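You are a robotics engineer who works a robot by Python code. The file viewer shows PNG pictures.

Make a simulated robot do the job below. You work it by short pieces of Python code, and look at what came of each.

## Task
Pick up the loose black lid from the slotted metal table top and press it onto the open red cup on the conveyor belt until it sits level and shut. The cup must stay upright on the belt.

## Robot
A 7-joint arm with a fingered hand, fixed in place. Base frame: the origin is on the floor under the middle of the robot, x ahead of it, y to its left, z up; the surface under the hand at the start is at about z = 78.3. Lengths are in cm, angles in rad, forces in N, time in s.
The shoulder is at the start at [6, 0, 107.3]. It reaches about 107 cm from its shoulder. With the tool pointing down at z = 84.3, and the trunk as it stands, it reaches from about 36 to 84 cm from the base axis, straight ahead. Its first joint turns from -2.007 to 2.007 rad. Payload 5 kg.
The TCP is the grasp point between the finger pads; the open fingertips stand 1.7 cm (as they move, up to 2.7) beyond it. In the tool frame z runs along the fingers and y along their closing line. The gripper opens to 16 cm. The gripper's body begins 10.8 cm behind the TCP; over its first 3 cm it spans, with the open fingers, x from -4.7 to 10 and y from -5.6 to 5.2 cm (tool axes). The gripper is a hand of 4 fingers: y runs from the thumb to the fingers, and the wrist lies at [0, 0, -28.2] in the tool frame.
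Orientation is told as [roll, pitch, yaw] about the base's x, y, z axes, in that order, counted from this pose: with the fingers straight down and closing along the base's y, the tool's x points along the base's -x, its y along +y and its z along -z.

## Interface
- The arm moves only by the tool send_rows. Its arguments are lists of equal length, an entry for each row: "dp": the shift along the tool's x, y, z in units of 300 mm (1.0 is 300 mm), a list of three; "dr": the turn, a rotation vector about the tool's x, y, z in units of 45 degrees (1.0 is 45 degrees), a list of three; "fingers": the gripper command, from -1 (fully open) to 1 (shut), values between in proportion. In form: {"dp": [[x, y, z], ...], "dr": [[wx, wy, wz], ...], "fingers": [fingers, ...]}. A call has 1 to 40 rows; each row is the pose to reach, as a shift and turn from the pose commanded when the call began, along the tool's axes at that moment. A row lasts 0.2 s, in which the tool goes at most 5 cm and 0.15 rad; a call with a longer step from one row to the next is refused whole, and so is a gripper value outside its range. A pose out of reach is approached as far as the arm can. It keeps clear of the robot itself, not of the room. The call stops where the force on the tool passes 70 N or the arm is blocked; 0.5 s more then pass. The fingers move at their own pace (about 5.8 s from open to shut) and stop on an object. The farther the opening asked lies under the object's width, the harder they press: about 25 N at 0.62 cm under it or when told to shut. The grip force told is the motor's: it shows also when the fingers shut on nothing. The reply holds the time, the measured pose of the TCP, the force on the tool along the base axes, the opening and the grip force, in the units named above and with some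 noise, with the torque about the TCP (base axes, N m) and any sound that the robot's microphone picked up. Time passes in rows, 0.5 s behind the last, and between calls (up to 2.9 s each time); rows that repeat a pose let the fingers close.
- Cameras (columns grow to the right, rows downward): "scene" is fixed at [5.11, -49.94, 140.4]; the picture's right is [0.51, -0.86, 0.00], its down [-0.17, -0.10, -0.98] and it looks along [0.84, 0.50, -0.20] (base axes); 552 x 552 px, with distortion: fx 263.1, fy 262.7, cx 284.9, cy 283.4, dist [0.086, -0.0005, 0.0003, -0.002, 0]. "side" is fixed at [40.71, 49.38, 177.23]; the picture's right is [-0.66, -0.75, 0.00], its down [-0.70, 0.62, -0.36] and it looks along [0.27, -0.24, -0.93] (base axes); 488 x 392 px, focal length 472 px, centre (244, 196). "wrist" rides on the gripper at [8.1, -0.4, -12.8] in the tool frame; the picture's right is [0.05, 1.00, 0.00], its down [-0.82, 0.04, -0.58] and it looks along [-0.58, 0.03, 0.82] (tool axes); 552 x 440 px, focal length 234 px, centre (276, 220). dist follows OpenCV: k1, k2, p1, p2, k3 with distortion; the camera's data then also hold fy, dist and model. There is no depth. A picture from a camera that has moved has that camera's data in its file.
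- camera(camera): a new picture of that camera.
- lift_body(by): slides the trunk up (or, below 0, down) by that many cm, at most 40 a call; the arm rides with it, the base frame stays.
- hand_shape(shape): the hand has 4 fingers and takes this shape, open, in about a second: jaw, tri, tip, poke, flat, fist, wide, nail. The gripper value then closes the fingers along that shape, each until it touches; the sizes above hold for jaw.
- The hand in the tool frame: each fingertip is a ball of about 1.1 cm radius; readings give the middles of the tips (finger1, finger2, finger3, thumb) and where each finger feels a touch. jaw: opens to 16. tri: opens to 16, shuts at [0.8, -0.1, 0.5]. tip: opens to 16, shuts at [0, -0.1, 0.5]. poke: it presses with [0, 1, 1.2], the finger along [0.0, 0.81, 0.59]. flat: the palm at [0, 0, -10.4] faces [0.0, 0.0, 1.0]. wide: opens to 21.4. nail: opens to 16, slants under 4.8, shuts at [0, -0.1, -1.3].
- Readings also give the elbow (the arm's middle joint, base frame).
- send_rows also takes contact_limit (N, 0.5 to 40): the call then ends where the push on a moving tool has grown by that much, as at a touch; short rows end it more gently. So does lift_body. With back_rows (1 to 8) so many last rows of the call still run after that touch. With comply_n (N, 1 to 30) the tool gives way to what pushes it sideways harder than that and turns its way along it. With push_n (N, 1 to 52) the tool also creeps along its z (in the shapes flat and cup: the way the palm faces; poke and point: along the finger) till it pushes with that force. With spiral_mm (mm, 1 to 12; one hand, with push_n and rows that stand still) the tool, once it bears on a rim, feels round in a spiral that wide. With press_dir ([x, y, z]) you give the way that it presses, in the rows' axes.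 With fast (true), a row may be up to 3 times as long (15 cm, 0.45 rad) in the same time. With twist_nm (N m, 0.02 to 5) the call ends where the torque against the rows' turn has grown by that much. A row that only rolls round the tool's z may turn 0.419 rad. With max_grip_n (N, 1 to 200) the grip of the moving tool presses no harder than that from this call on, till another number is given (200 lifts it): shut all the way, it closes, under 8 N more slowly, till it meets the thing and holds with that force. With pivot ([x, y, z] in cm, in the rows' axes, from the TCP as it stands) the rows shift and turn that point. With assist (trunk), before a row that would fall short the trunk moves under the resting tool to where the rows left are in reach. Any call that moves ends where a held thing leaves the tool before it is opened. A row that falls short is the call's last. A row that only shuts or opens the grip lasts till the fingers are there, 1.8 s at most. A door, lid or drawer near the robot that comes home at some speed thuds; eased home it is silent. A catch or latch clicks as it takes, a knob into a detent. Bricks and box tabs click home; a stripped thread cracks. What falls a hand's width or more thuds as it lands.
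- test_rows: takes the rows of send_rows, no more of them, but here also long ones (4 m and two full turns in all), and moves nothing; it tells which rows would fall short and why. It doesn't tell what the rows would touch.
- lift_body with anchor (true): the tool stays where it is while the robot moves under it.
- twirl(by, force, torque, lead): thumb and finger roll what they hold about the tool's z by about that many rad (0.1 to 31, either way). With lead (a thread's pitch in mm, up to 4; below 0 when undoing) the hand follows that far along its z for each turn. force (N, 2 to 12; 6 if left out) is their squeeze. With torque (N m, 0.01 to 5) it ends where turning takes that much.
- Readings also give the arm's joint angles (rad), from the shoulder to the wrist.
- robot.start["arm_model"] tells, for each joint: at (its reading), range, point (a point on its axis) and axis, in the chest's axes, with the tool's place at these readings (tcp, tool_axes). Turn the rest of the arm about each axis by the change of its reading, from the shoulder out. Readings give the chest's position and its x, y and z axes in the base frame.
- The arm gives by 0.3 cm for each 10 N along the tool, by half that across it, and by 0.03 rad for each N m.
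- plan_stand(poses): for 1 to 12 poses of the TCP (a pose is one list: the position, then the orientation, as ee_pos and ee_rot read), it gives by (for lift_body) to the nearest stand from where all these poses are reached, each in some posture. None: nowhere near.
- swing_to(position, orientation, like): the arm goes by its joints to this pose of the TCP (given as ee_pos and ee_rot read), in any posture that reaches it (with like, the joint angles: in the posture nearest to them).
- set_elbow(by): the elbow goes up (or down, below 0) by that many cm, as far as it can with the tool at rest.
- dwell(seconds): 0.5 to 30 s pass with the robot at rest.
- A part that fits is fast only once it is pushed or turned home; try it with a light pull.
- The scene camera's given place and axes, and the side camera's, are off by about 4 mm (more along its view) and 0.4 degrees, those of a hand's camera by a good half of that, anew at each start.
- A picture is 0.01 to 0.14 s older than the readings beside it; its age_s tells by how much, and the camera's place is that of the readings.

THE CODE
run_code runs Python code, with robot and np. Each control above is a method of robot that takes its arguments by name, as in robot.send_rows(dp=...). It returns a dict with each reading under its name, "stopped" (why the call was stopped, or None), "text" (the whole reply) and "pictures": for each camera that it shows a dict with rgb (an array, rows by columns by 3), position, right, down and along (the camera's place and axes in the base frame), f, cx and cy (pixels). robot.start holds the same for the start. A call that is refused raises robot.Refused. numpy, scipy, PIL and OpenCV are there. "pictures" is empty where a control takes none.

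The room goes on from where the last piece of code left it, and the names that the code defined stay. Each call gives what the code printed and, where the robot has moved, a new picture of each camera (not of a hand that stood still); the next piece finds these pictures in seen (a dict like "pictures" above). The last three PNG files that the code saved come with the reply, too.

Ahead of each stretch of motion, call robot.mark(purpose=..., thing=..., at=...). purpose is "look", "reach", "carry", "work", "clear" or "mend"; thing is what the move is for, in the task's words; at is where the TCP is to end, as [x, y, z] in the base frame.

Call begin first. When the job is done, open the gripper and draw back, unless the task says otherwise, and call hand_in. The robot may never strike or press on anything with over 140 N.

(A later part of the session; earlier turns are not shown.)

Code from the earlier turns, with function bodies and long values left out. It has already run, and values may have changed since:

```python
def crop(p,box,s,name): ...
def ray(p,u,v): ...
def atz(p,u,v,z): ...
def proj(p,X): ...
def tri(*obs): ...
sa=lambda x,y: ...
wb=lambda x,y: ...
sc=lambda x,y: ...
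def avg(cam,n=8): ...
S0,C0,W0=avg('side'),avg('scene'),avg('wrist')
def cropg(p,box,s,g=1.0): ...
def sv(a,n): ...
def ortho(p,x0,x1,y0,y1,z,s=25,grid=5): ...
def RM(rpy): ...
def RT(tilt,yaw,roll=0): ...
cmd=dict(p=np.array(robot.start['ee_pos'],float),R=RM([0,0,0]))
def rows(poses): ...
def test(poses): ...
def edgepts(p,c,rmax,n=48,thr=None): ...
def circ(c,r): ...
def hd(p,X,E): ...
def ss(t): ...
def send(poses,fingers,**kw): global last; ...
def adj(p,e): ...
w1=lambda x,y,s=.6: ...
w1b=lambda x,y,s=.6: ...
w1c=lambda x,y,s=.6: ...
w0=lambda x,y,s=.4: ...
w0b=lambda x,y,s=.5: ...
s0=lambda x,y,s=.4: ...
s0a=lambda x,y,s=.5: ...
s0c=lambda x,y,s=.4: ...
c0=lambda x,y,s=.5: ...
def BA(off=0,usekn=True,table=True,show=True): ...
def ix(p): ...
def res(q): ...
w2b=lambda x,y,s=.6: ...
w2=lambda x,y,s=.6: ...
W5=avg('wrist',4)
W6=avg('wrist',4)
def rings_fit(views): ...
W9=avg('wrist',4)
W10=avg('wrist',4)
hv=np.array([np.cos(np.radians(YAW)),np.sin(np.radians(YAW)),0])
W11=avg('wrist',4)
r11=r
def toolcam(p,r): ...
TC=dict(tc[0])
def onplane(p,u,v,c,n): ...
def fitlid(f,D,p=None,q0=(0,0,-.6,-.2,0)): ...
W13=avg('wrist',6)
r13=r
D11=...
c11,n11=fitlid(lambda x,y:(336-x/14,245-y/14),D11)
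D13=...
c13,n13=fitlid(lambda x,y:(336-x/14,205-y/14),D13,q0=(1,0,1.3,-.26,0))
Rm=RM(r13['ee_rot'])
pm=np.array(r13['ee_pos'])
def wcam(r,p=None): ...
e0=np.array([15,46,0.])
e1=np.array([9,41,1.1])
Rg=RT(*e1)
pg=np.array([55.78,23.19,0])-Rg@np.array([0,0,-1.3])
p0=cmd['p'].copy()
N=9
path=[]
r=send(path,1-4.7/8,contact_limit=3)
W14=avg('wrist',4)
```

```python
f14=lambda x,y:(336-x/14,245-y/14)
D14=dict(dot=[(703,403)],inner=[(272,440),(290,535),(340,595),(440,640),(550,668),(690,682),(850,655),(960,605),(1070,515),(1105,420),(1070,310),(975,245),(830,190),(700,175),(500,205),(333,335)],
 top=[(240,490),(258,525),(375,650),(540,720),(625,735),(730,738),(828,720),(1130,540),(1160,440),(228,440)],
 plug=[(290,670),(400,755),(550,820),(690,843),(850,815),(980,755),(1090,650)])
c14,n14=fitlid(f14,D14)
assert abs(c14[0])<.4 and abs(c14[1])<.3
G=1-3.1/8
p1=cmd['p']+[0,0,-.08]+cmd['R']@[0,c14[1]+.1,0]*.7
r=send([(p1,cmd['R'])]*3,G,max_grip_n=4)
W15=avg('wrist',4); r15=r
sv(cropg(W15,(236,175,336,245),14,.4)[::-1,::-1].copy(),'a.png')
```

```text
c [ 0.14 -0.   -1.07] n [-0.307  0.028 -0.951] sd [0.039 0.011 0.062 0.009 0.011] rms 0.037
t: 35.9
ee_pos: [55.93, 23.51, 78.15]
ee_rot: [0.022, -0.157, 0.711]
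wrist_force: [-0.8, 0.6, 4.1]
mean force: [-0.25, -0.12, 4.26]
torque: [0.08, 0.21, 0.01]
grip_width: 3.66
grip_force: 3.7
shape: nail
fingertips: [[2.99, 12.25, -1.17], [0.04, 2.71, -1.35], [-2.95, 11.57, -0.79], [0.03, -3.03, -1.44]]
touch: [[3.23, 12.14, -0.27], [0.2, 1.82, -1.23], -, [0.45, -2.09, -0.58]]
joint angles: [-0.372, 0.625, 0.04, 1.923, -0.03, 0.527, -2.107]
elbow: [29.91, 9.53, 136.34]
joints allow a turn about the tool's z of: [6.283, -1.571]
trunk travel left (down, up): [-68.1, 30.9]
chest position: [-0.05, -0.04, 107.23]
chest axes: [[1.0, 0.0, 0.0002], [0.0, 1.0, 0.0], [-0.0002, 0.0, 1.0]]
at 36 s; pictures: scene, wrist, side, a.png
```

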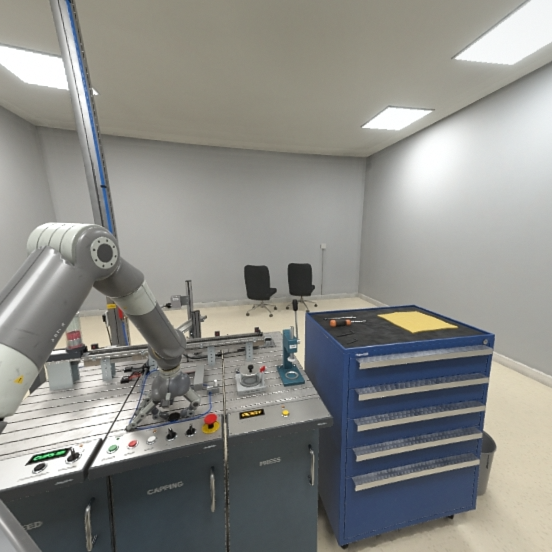

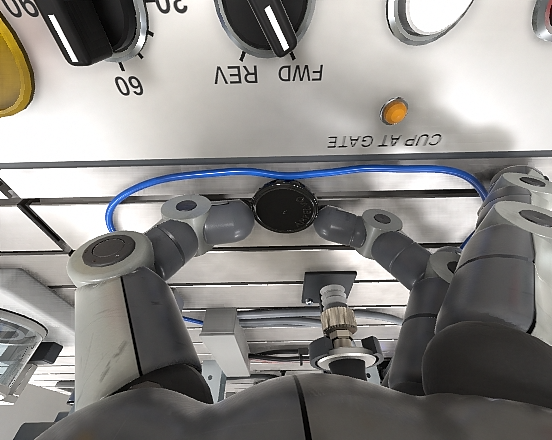

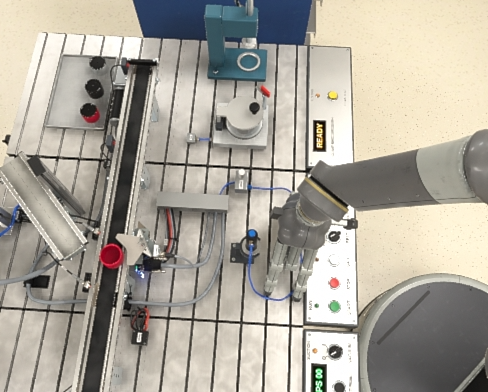

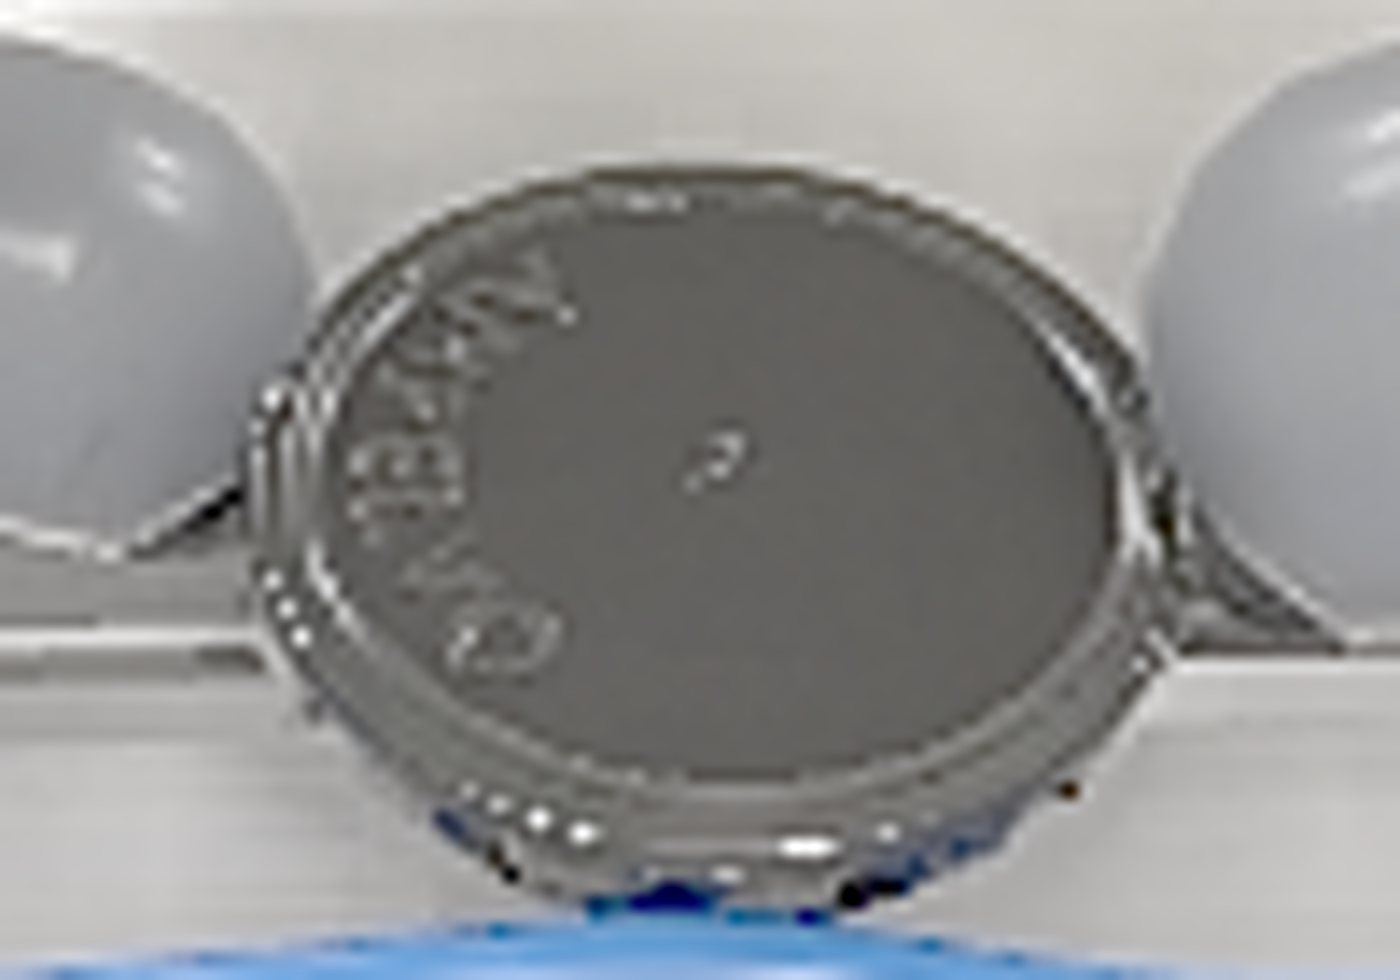

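```python
D15=dict(dot=[(718,458)],inner=[(315,430),(320,575),(420,690),(575,768),(730,793),(900,768),(1020,700),(1105,600),(1135,510),(1080,380),(960,265),(835,212),(655,200),(415,280),(355,345)],
 top=[(262,420),(265,580),(300,637),(540,818),(580,832),(808,847),(888,830),(1150,655),(1178,500),(330,310),(480,200),(690,162),(900,195),(1060,290)],
 fb=[(315,722),(1072,798),(520,885),(850,905)])
c15,n15=fitlid(f14,D15); Rm=RM(r15['ee_rot']); pm=np.array(r15['ee_pos'])
print('world',pm+Rm@c15,Rm@n15)
def rel(r,c,n):
    for t in (r['touch'][1],r['touch'][3],r['fingertips'][1],r['fingertips'][3]):
        if t is None: continue
        d=np.array(t)-c; print('height',(d@n).round(2),'radius',np.linalg.norm(d-(d@n)*n).round(2))
rel(r15,c15,n15)
```

```text
c [ 0.36 -0.14 -0.94] n [-0.173 -0.067 -0.983] sd [0.028 0.007 0.046 0.007 0.008] rms 0.025
world [55.65060464 23.06384068 79.01528108] [ 0.07119303 -0.05538368  0.99592379]
height 0.19 radius 1.97
height -0.23 radius 1.98
height 0.27 radius 2.88
height 0.75 radius 2.86
at 36 s; pictures: none, as the robot has not moved
```

```python
r=send([(cmd['p'].copy(),cmd['R'])]*2,G,max_grip_n=1.5)
W16=avg('wrist',4); r16=r
sv(np.vstack([cropg(w,(226,175,346,245),10,.5)[::-1,::-1] for w in (W15,W16)]),'a.png')
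```

```text
t: 36.8
ee_pos: [55.91, 23.55, 78.14]
ee_rot: [0.029, -0.156, 0.711]
wrist_force: [-0.4, 0.3, 3.1]
mean force: [-0.83, 0.61, 4.57]
torque: [0.13, 0.25, -0.03]
grip_width: 3.41
grip_force: 1.5
shape: nail
fingertips: [[2.97, 12.12, -1.19], [-0.04, 2.63, -1.2], [-3.01, 11.49, -0.66], [0.03, -2.88, -1.52]]
touch: [[3.24, 12.14, -0.33], [0.59, 1.97, -0.43], -, [0.78, -2.04, -0.46]]
joint angles: [-0.367, 0.625, 0.045, 1.922, -0.028, 0.531, -2.112]
elbow: [30.25, 9.5, 136.09]
joints allow a turn about the tool's z of: [6.283, -1.571]
trunk travel left (down, up): [-68.1, 30.9]
chest position: [-0.04, -0.04, 107.23]
chest axes: [[1.0, 0.0, 0.0002], [0.0, 1.0, -0.0001], [-0.0002, 0.0001, 1.0]]
at 37 s; pictures: scene, wrist, side, a.png
```

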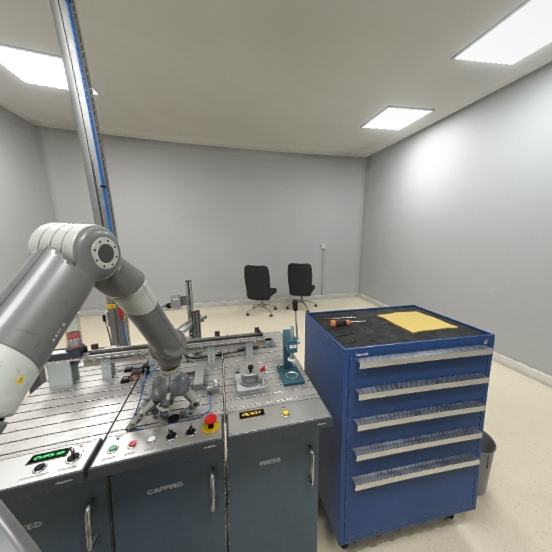

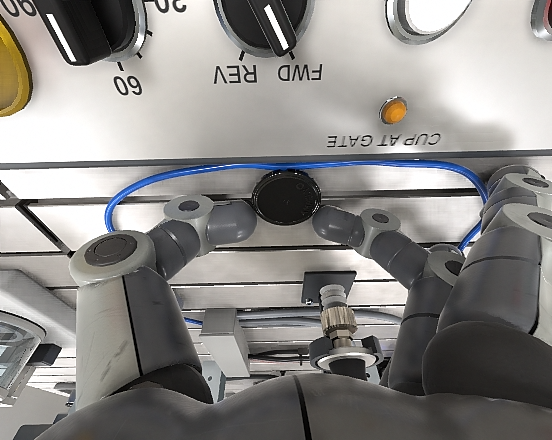

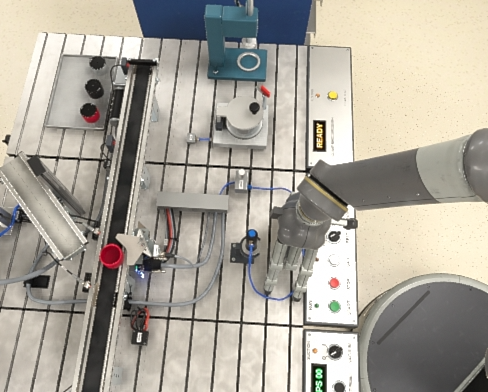

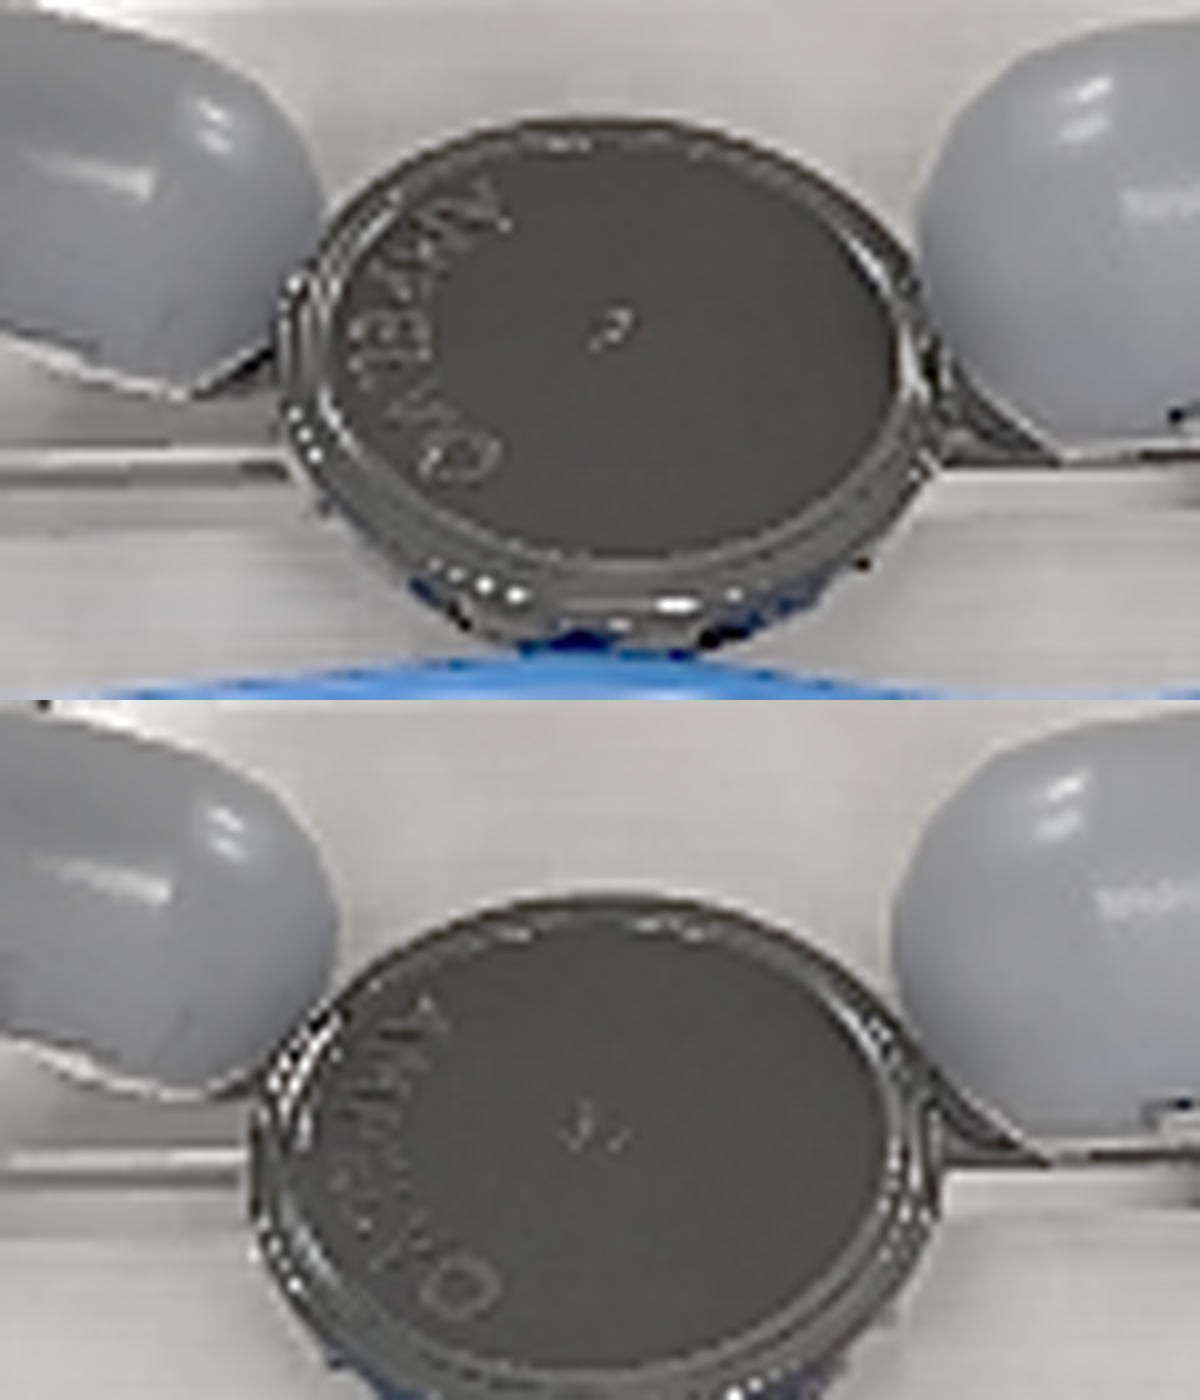

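```python
W17=avg('wrist',6); S17=avg('side',6); C17=avg('scene',6)
sv(np.vstack([cropg(w,(226,155,346,235),10,.5)[::-1,::-1] for w in (W16,W17)]),'a.png')
sv(np.hstack([cropg(W9,(280,235,370,385),7,.7)[::-1,::-1],cropg(W5,(195,245,275,335),11,1.5)[::-1,::-1].repeat(1,0)[:990][np.linspace(0,989,1050).astype(int)]]),'b.png')
sv(cropg(W0,(360,130,430,195),14,.6),'c.png')
```

```text
at 37 s; pictures: a.png, b.png, c.png
```

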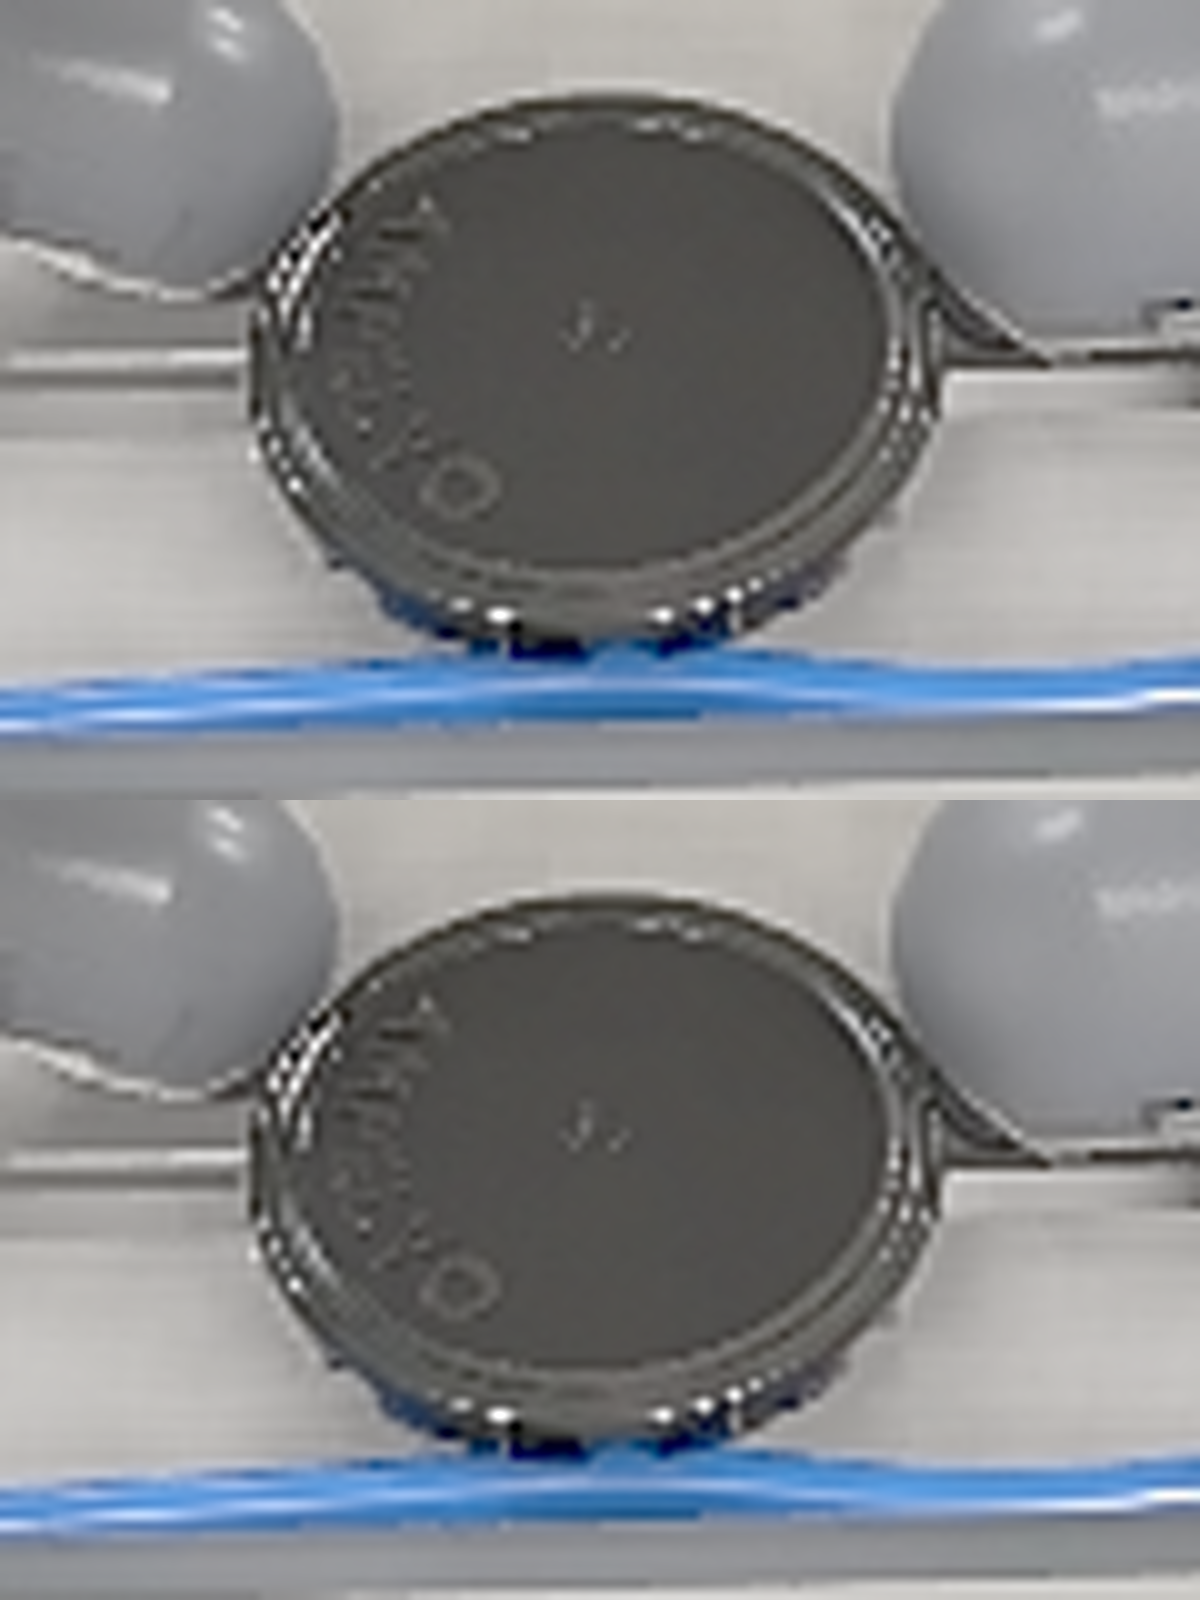

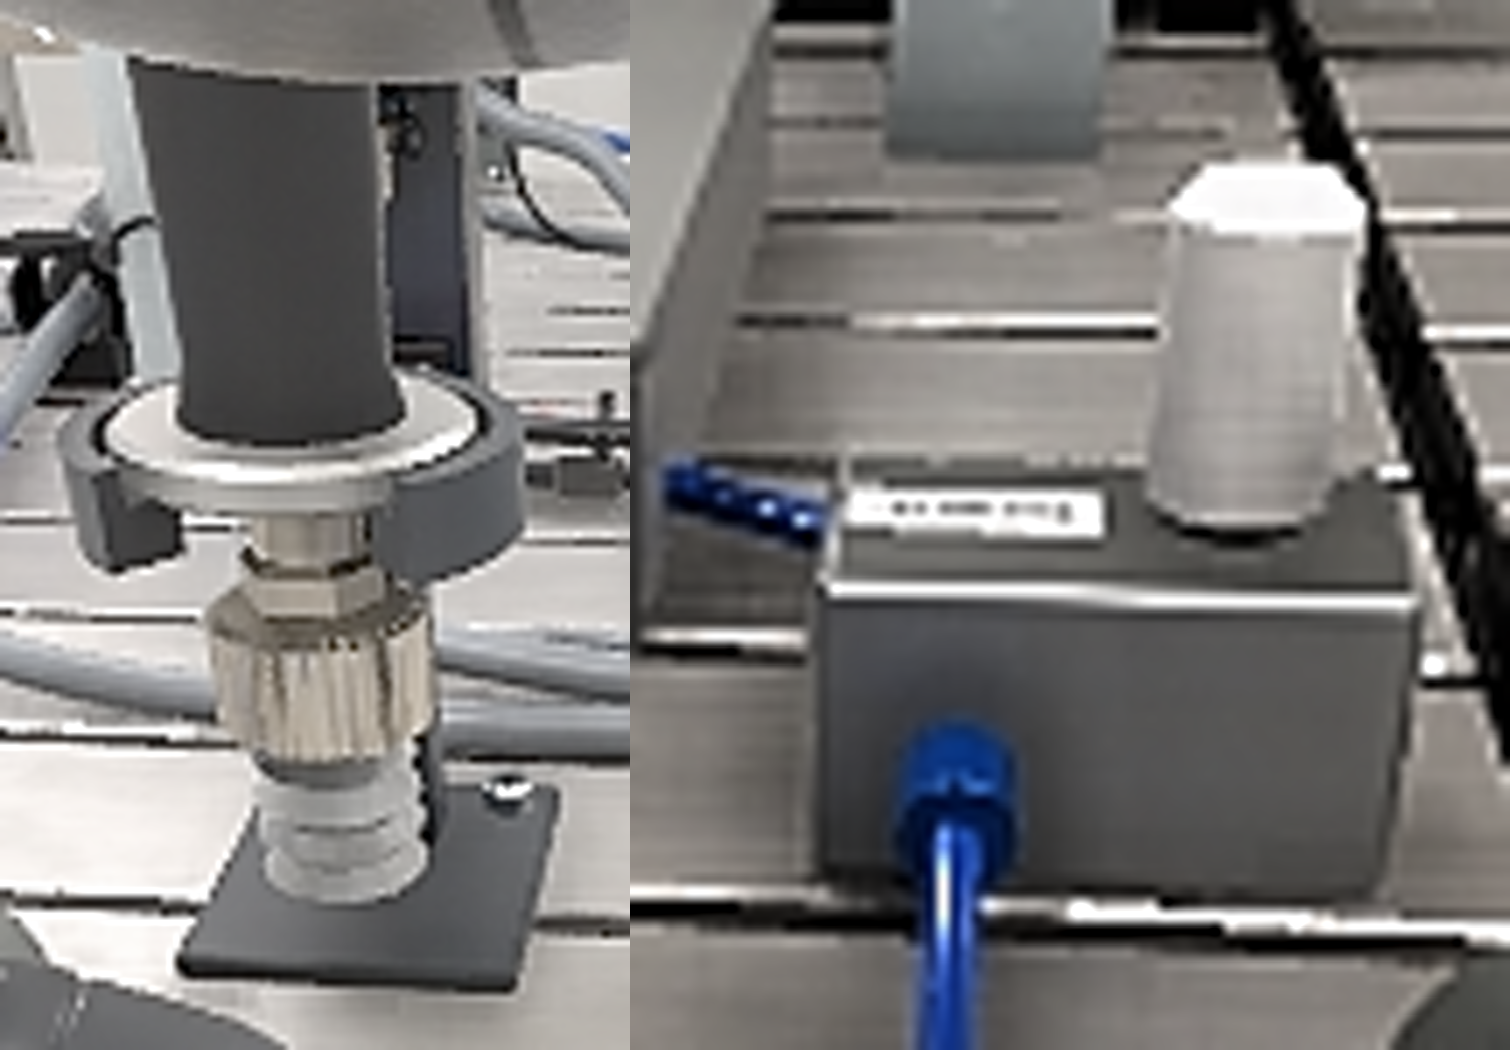

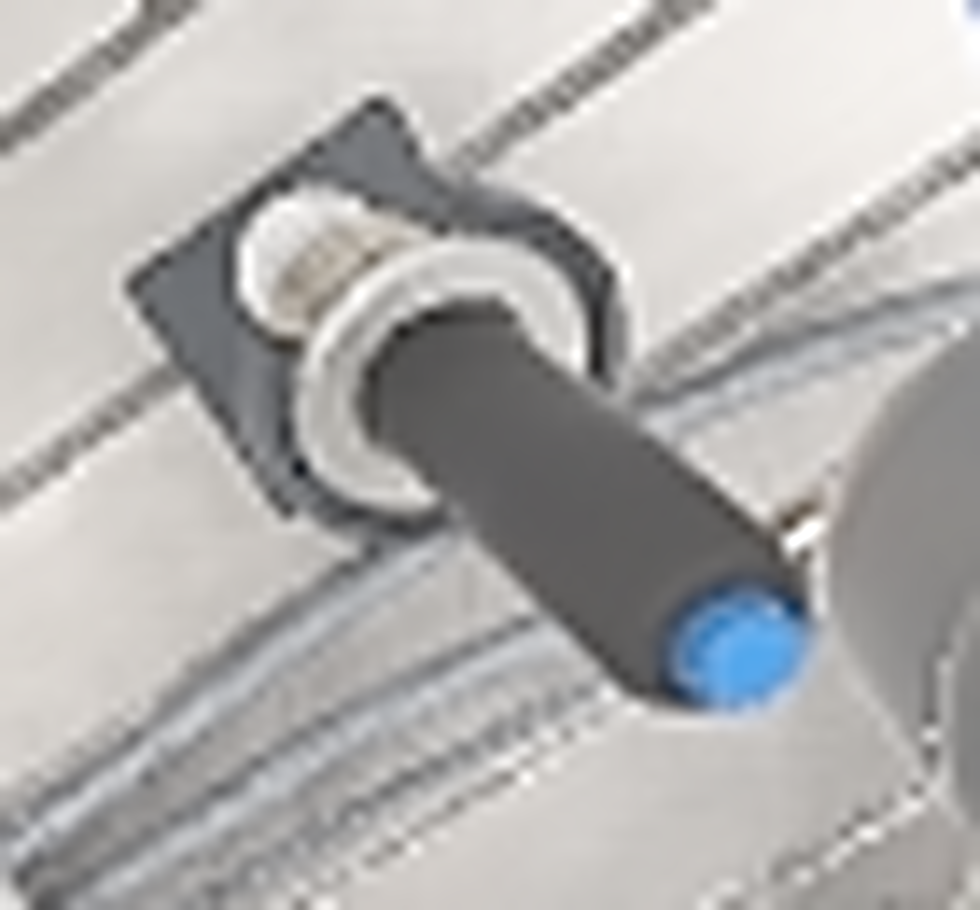

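```python
f17=lambda x,y:(346-x/10,235-y/10)
D17=dict(dot=[(595,328)],inner=[(295,350),(310,440),(400,535),(490,572),(590,583),(700,568),(800,520),(875,435),(895,350),(875,250),(790,170),(680,130),(520,133),(400,175),(330,240)],
 top=[(258,370),(265,440),(295,485),(460,605),(500,614),(663,615),(705,605),(735,595),(930,425),(940,350),(275,280),(380,160),(600,93),(800,145)],
 fb=[(335,568),(893,522),(530,657),(700,655)])
c17,n17=fitlid(f17,D17); Rm=RM(r16['ee_rot']); pm=np.array(r16['ee_pos'])
print('world',pm+Rm@c17,Rm@n17); rel(r16,c17,n17); print(cmd['p'])
sv(ortho(ix(wcam(r16,W17)),44,68,14,36,79.3,s=50,grid=2),'a.png')
```

```text
c [ 1.04 -0.08 -0.95] n [-0.163  0.005 -0.987] sd [0.026 0.008 0.046 0.008 0.009] rms 0.025
world [55.09083442 22.70540842 78.91476478] [ 0.02083203 -0.0130491   0.99969783]
height -0.43 radius 2.12
height -0.45 radius 1.99
height 0.44 radius 2.89
height 0.71 radius 2.95
[55.8717549  23.39405515 78.22130569]
at 37 s; pictures: a.png
```

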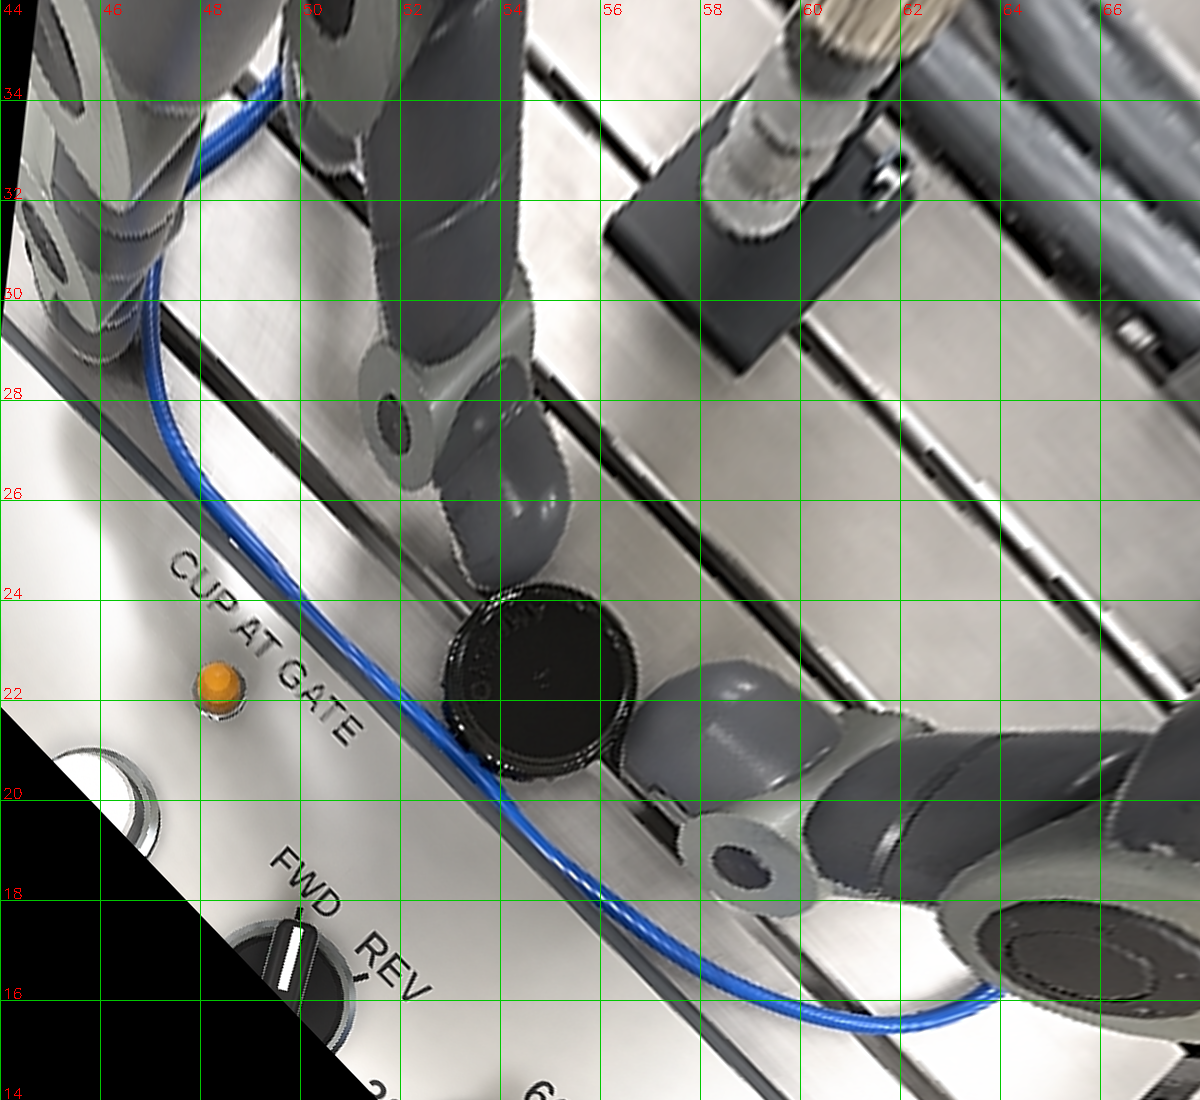

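```python
e0=np.array([9,41,1.1]); e1=np.array([15,38.5,1.3]); Rg=RT(*e1)
pg=np.array([55.03,22.66,0])-Rg@np.array([0,0,-.9]); pg[2]=78.5
pg[:2]-=[.04,.1]
p0=cmd['p'].copy(); N=7; path=[]
for i in range(1,N+1):
    t=i/N; a=ss((t-.2)/.6); p=p0+(pg-p0)*a; p[2]=p0[2]+(pg[2]-p0[2])*ss(t/.4)+.3*np.sin(np.pi*t)
    path.append((p,RT(*(e0+(e1-e0)*a))))
robot.mark(purpose="mend",thing="loose black lid",at=pg.round(1).tolist())
r=send(path,1-4.7/8,contact_limit=6)
W18=avg('wrist',4); r18=r
sv(cropg(W18,(236,175,336,245),14,.4)[::-1,::-1].copy(),'a.png')
```

```text
t: 38.4
ee_pos: [55.25, 22.85, 78.45]
ee_rot: [0.026, -0.26, 0.67]
wrist_force: [1.7, 0.7, 1.3]
torque: [0.1, 0.13, -0.19]
grip_width: 4.84
grip_force: 0.0
shape: nail
fingertips: [[3.04, 12.48, -1.46], [0.02, 3.4, -1.22], [-2.98, 12.32, -1.32], [-0.02, -3.65, -1.36]]
touch: [[3.9, 12.43, -1.32], -, -, -]
joint angles: [-0.293, 0.572, 0.106, 2.046, 0.066, 0.335, -2.094]
elbow: [29.06, 7.5, 137.71]
joints allow a turn about the tool's z of: [6.283, -1.92]
trunk travel left (down, up): [-68.1, 30.9]
chest position: [-0.02, -0.04, 107.23]
chest axes: [[1.0, 0.0, -0.0001], [0.0, 1.0, -0.0001], [0.0001, 0.0001, 1.0]]
at 38 s; pictures: scene, wrist, side, a.png
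```

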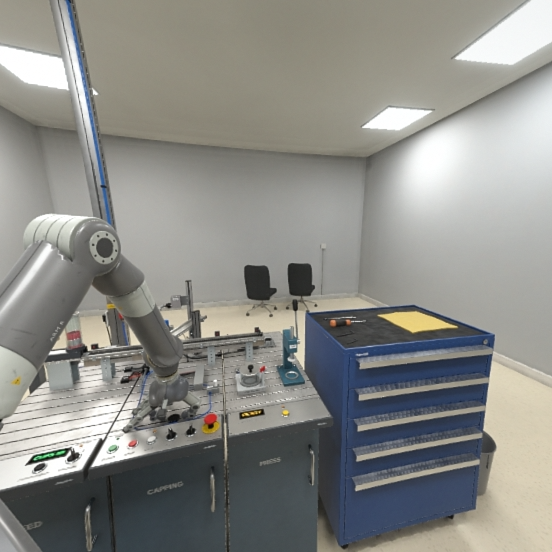

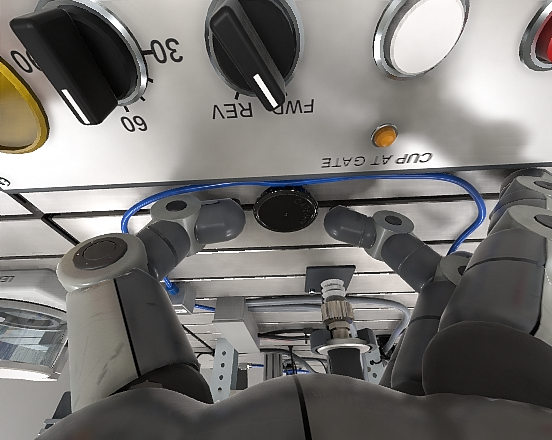

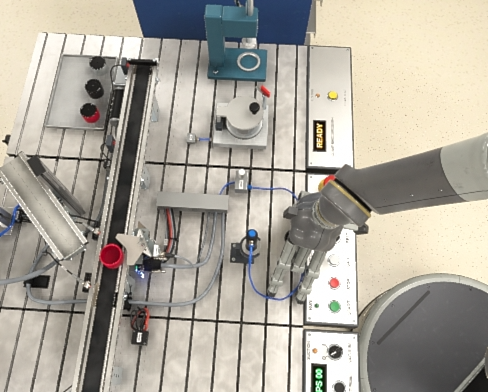

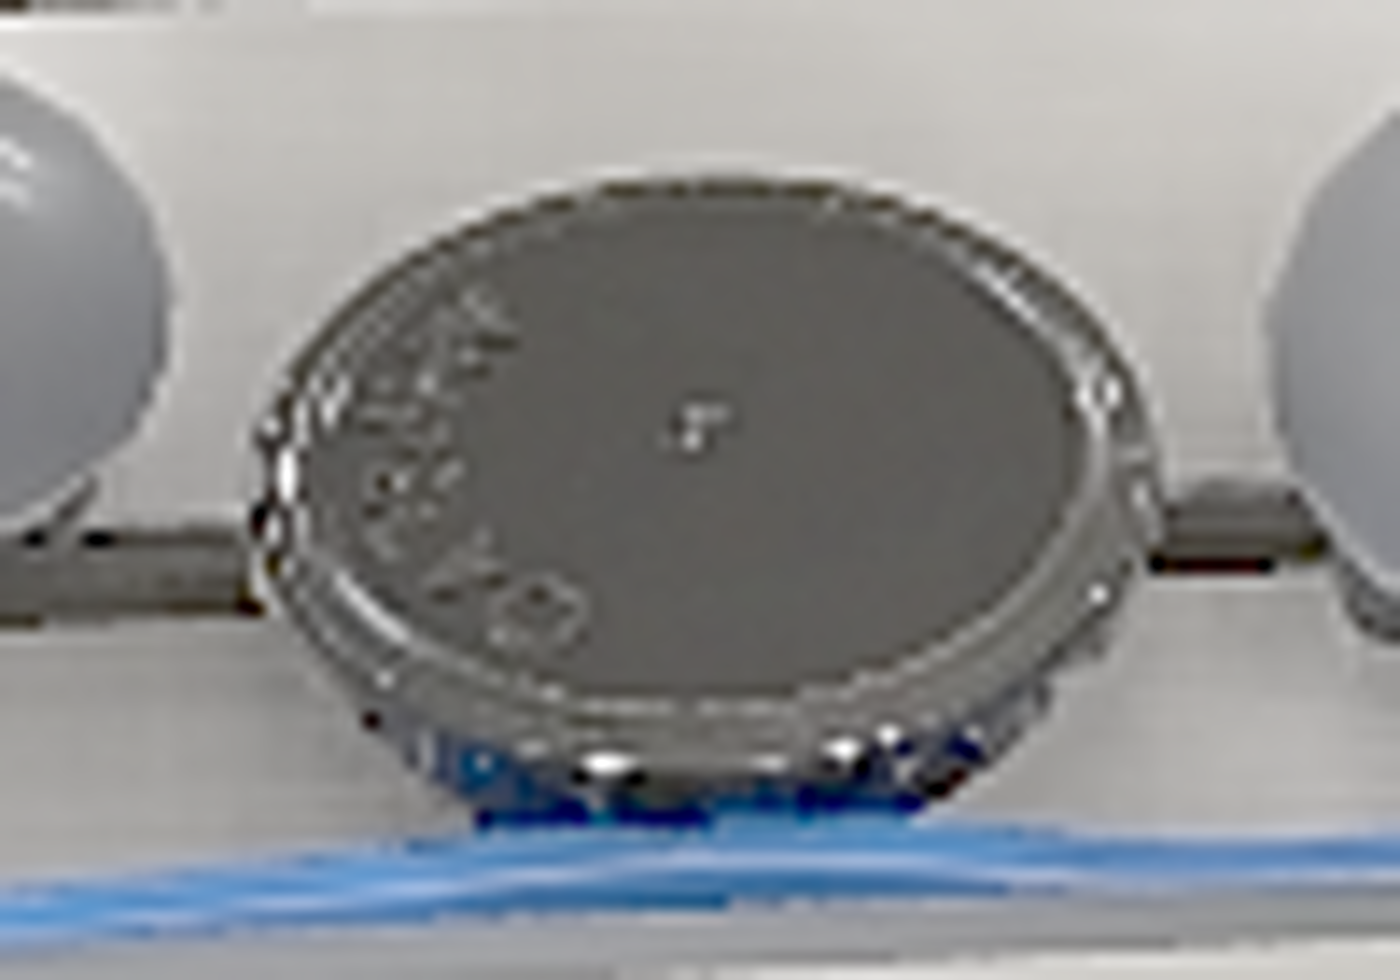

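```python
D18=dict(dot=[(696,428)],inner=[(288,475),(335,585),(400,640),(550,695),(680,710),(830,695),(960,645),(1065,545),(1100,440),(1010,300),(835,205),(700,200),(500,235),(330,390)],
 top=[(255,450),(262,570),(385,678),(605,765),(770,765),(843,750),(1100,593),(1152,490)],
 fb=[(372,728),(1100,658)],plug=[(1045,715),(960,795),(430,785)])
c18,n18=fitlid(f14,D18)
r=send([(cmd['p'].copy(),cmd['R'])]*3,G,max_grip_n=1)
W19=avg('wrist',4); r19=r
sv(cropg(W19,(236,175,336,245),14,.4)[::-1,::-1].copy(),'a.png')
```

```text
c [-0.04  0.   -0.59] n [-0.27   0.016 -0.963] sd [0.037 0.009 0.06  0.008 0.011] rms 0.031
t: 40.1
ee_pos: [55.23, 22.87, 78.44]
ee_rot: [0.028, -0.258, 0.666]
wrist_force: [1.0, 1.8, 1.0]
mean force: [1.21, 1.11, 1.69]
torque: [0.09, 0.16, -0.24]
grip_width: 3.53
grip_force: 1.4
shape: nail
fingertips: [[2.97, 12.25, -1.26], [-0.05, 2.83, -1.21], [-2.96, 11.95, -0.95], [0.04, -3.1, -1.42]]
touch: [[3.86, 12.24, -1.2], [0.15, 1.99, -0.69], -, [0.12, -2.06, -0.83]]
joint angles: [-0.295, 0.572, 0.105, 2.044, 0.066, 0.337, -2.091]
elbow: [29.06, 7.5, 137.71]
joints allow a turn about the tool's z of: [6.283, -1.92]
trunk travel left (down, up): [-68.1, 30.9]
chest position: [-0.02, -0.03, 107.23]
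chest axes: [[1.0, 0.0001, -0.0001], [-0.0001, 1.0, -0.0002], [0.0001, 0.0002, 1.0]]
at 40 s; pictures: scene, wrist, side, a.png
```

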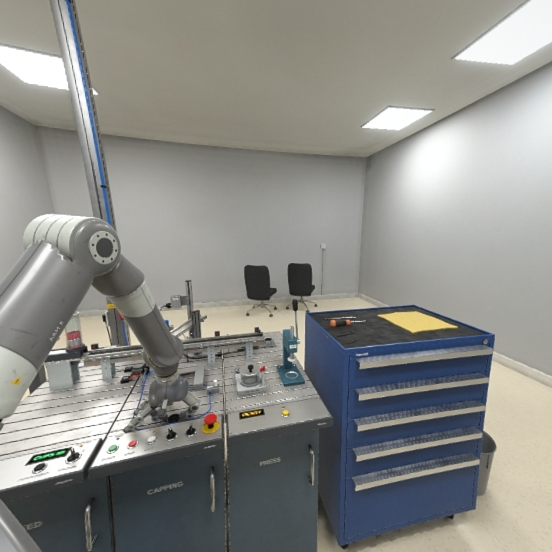

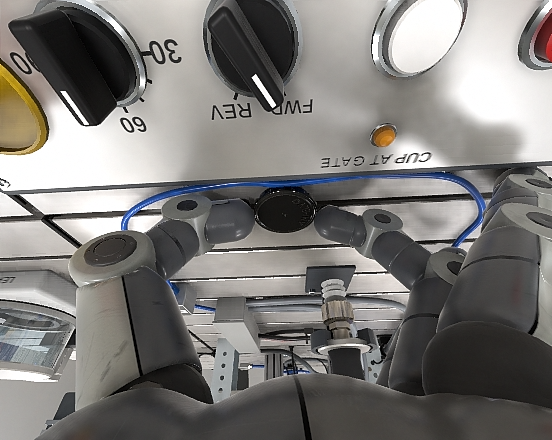

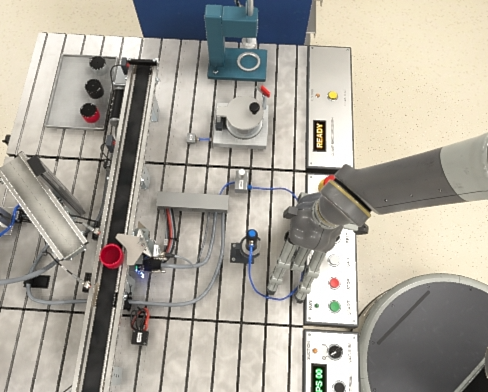

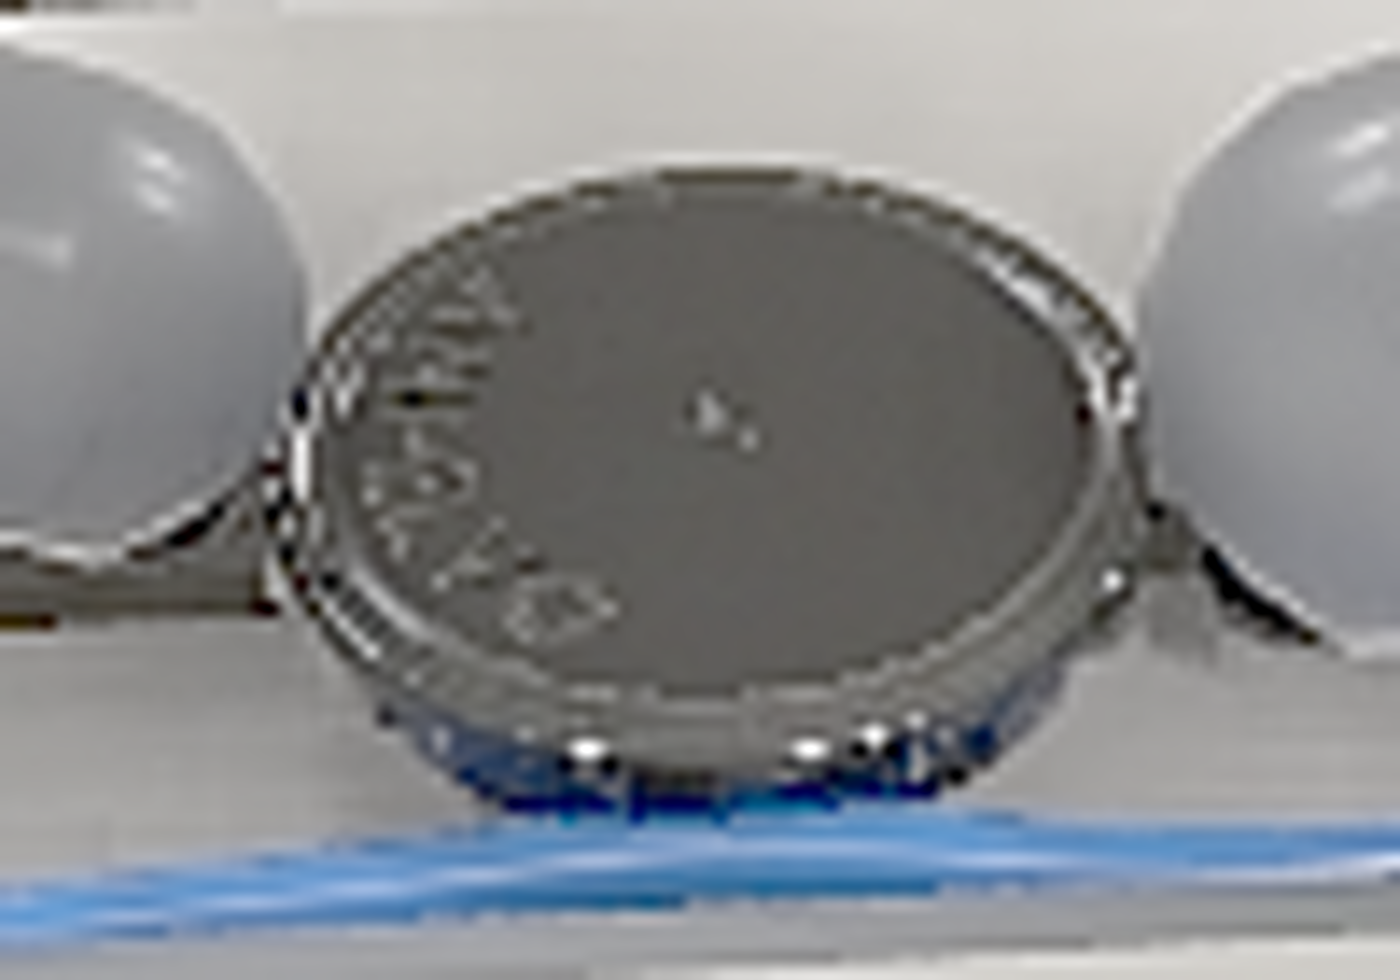

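```python
p0=cmd['p'].copy()
robot.mark(purpose="carry",thing="loose black lid",at=(p0+[0,0,1.4]).round(1).tolist())
r=send([(p0+[0,0,h]+hv*.15*h,cmd['R']) for h in (.25,.6,1.0,1.4)],G)
W20=avg('wrist',4); r20=r
sv(np.vstack([cropg(w,(226,175,346,245),10,.5)[::-1,::-1] for w in (W19,W20)]),'a.png')
```

```text
t: 41.1
ee_pos: [55.32, 22.85, 79.45]
ee_rot: [0.024, -0.261, 0.675]
wrist_force: [0.6, 0.5, -0.1]
torque: [0.06, -0.03, 0.03]
grip_width: 3.48
grip_force: 0.8
shape: nail
fingertips: [[3.07, 12.13, -1.19], [0.08, 2.7, -1.19], [-3.08, 11.96, -1.01], [-0.02, -2.99, -1.37]]
joint angles: [-0.298, 0.553, 0.101, 2.042, 0.054, 0.358, -2.094]
elbow: [28.74, 7.33, 138.11]
joints allow a turn about the tool's z of: [6.283, -1.745]
trunk travel left (down, up): [-68.2, 30.8]
chest position: [-0.03, -0.03, 107.23]
chest axes: [[1.0, -0.0001, 0.0], [0.0001, 1.0, -0.0002], [0.0, 0.0002, 1.0]]
stopped in row 4: the held thing left the tool; the commanded pose is now the measured one
at 41 s; pictures: scene, wrist, side, a.png
```

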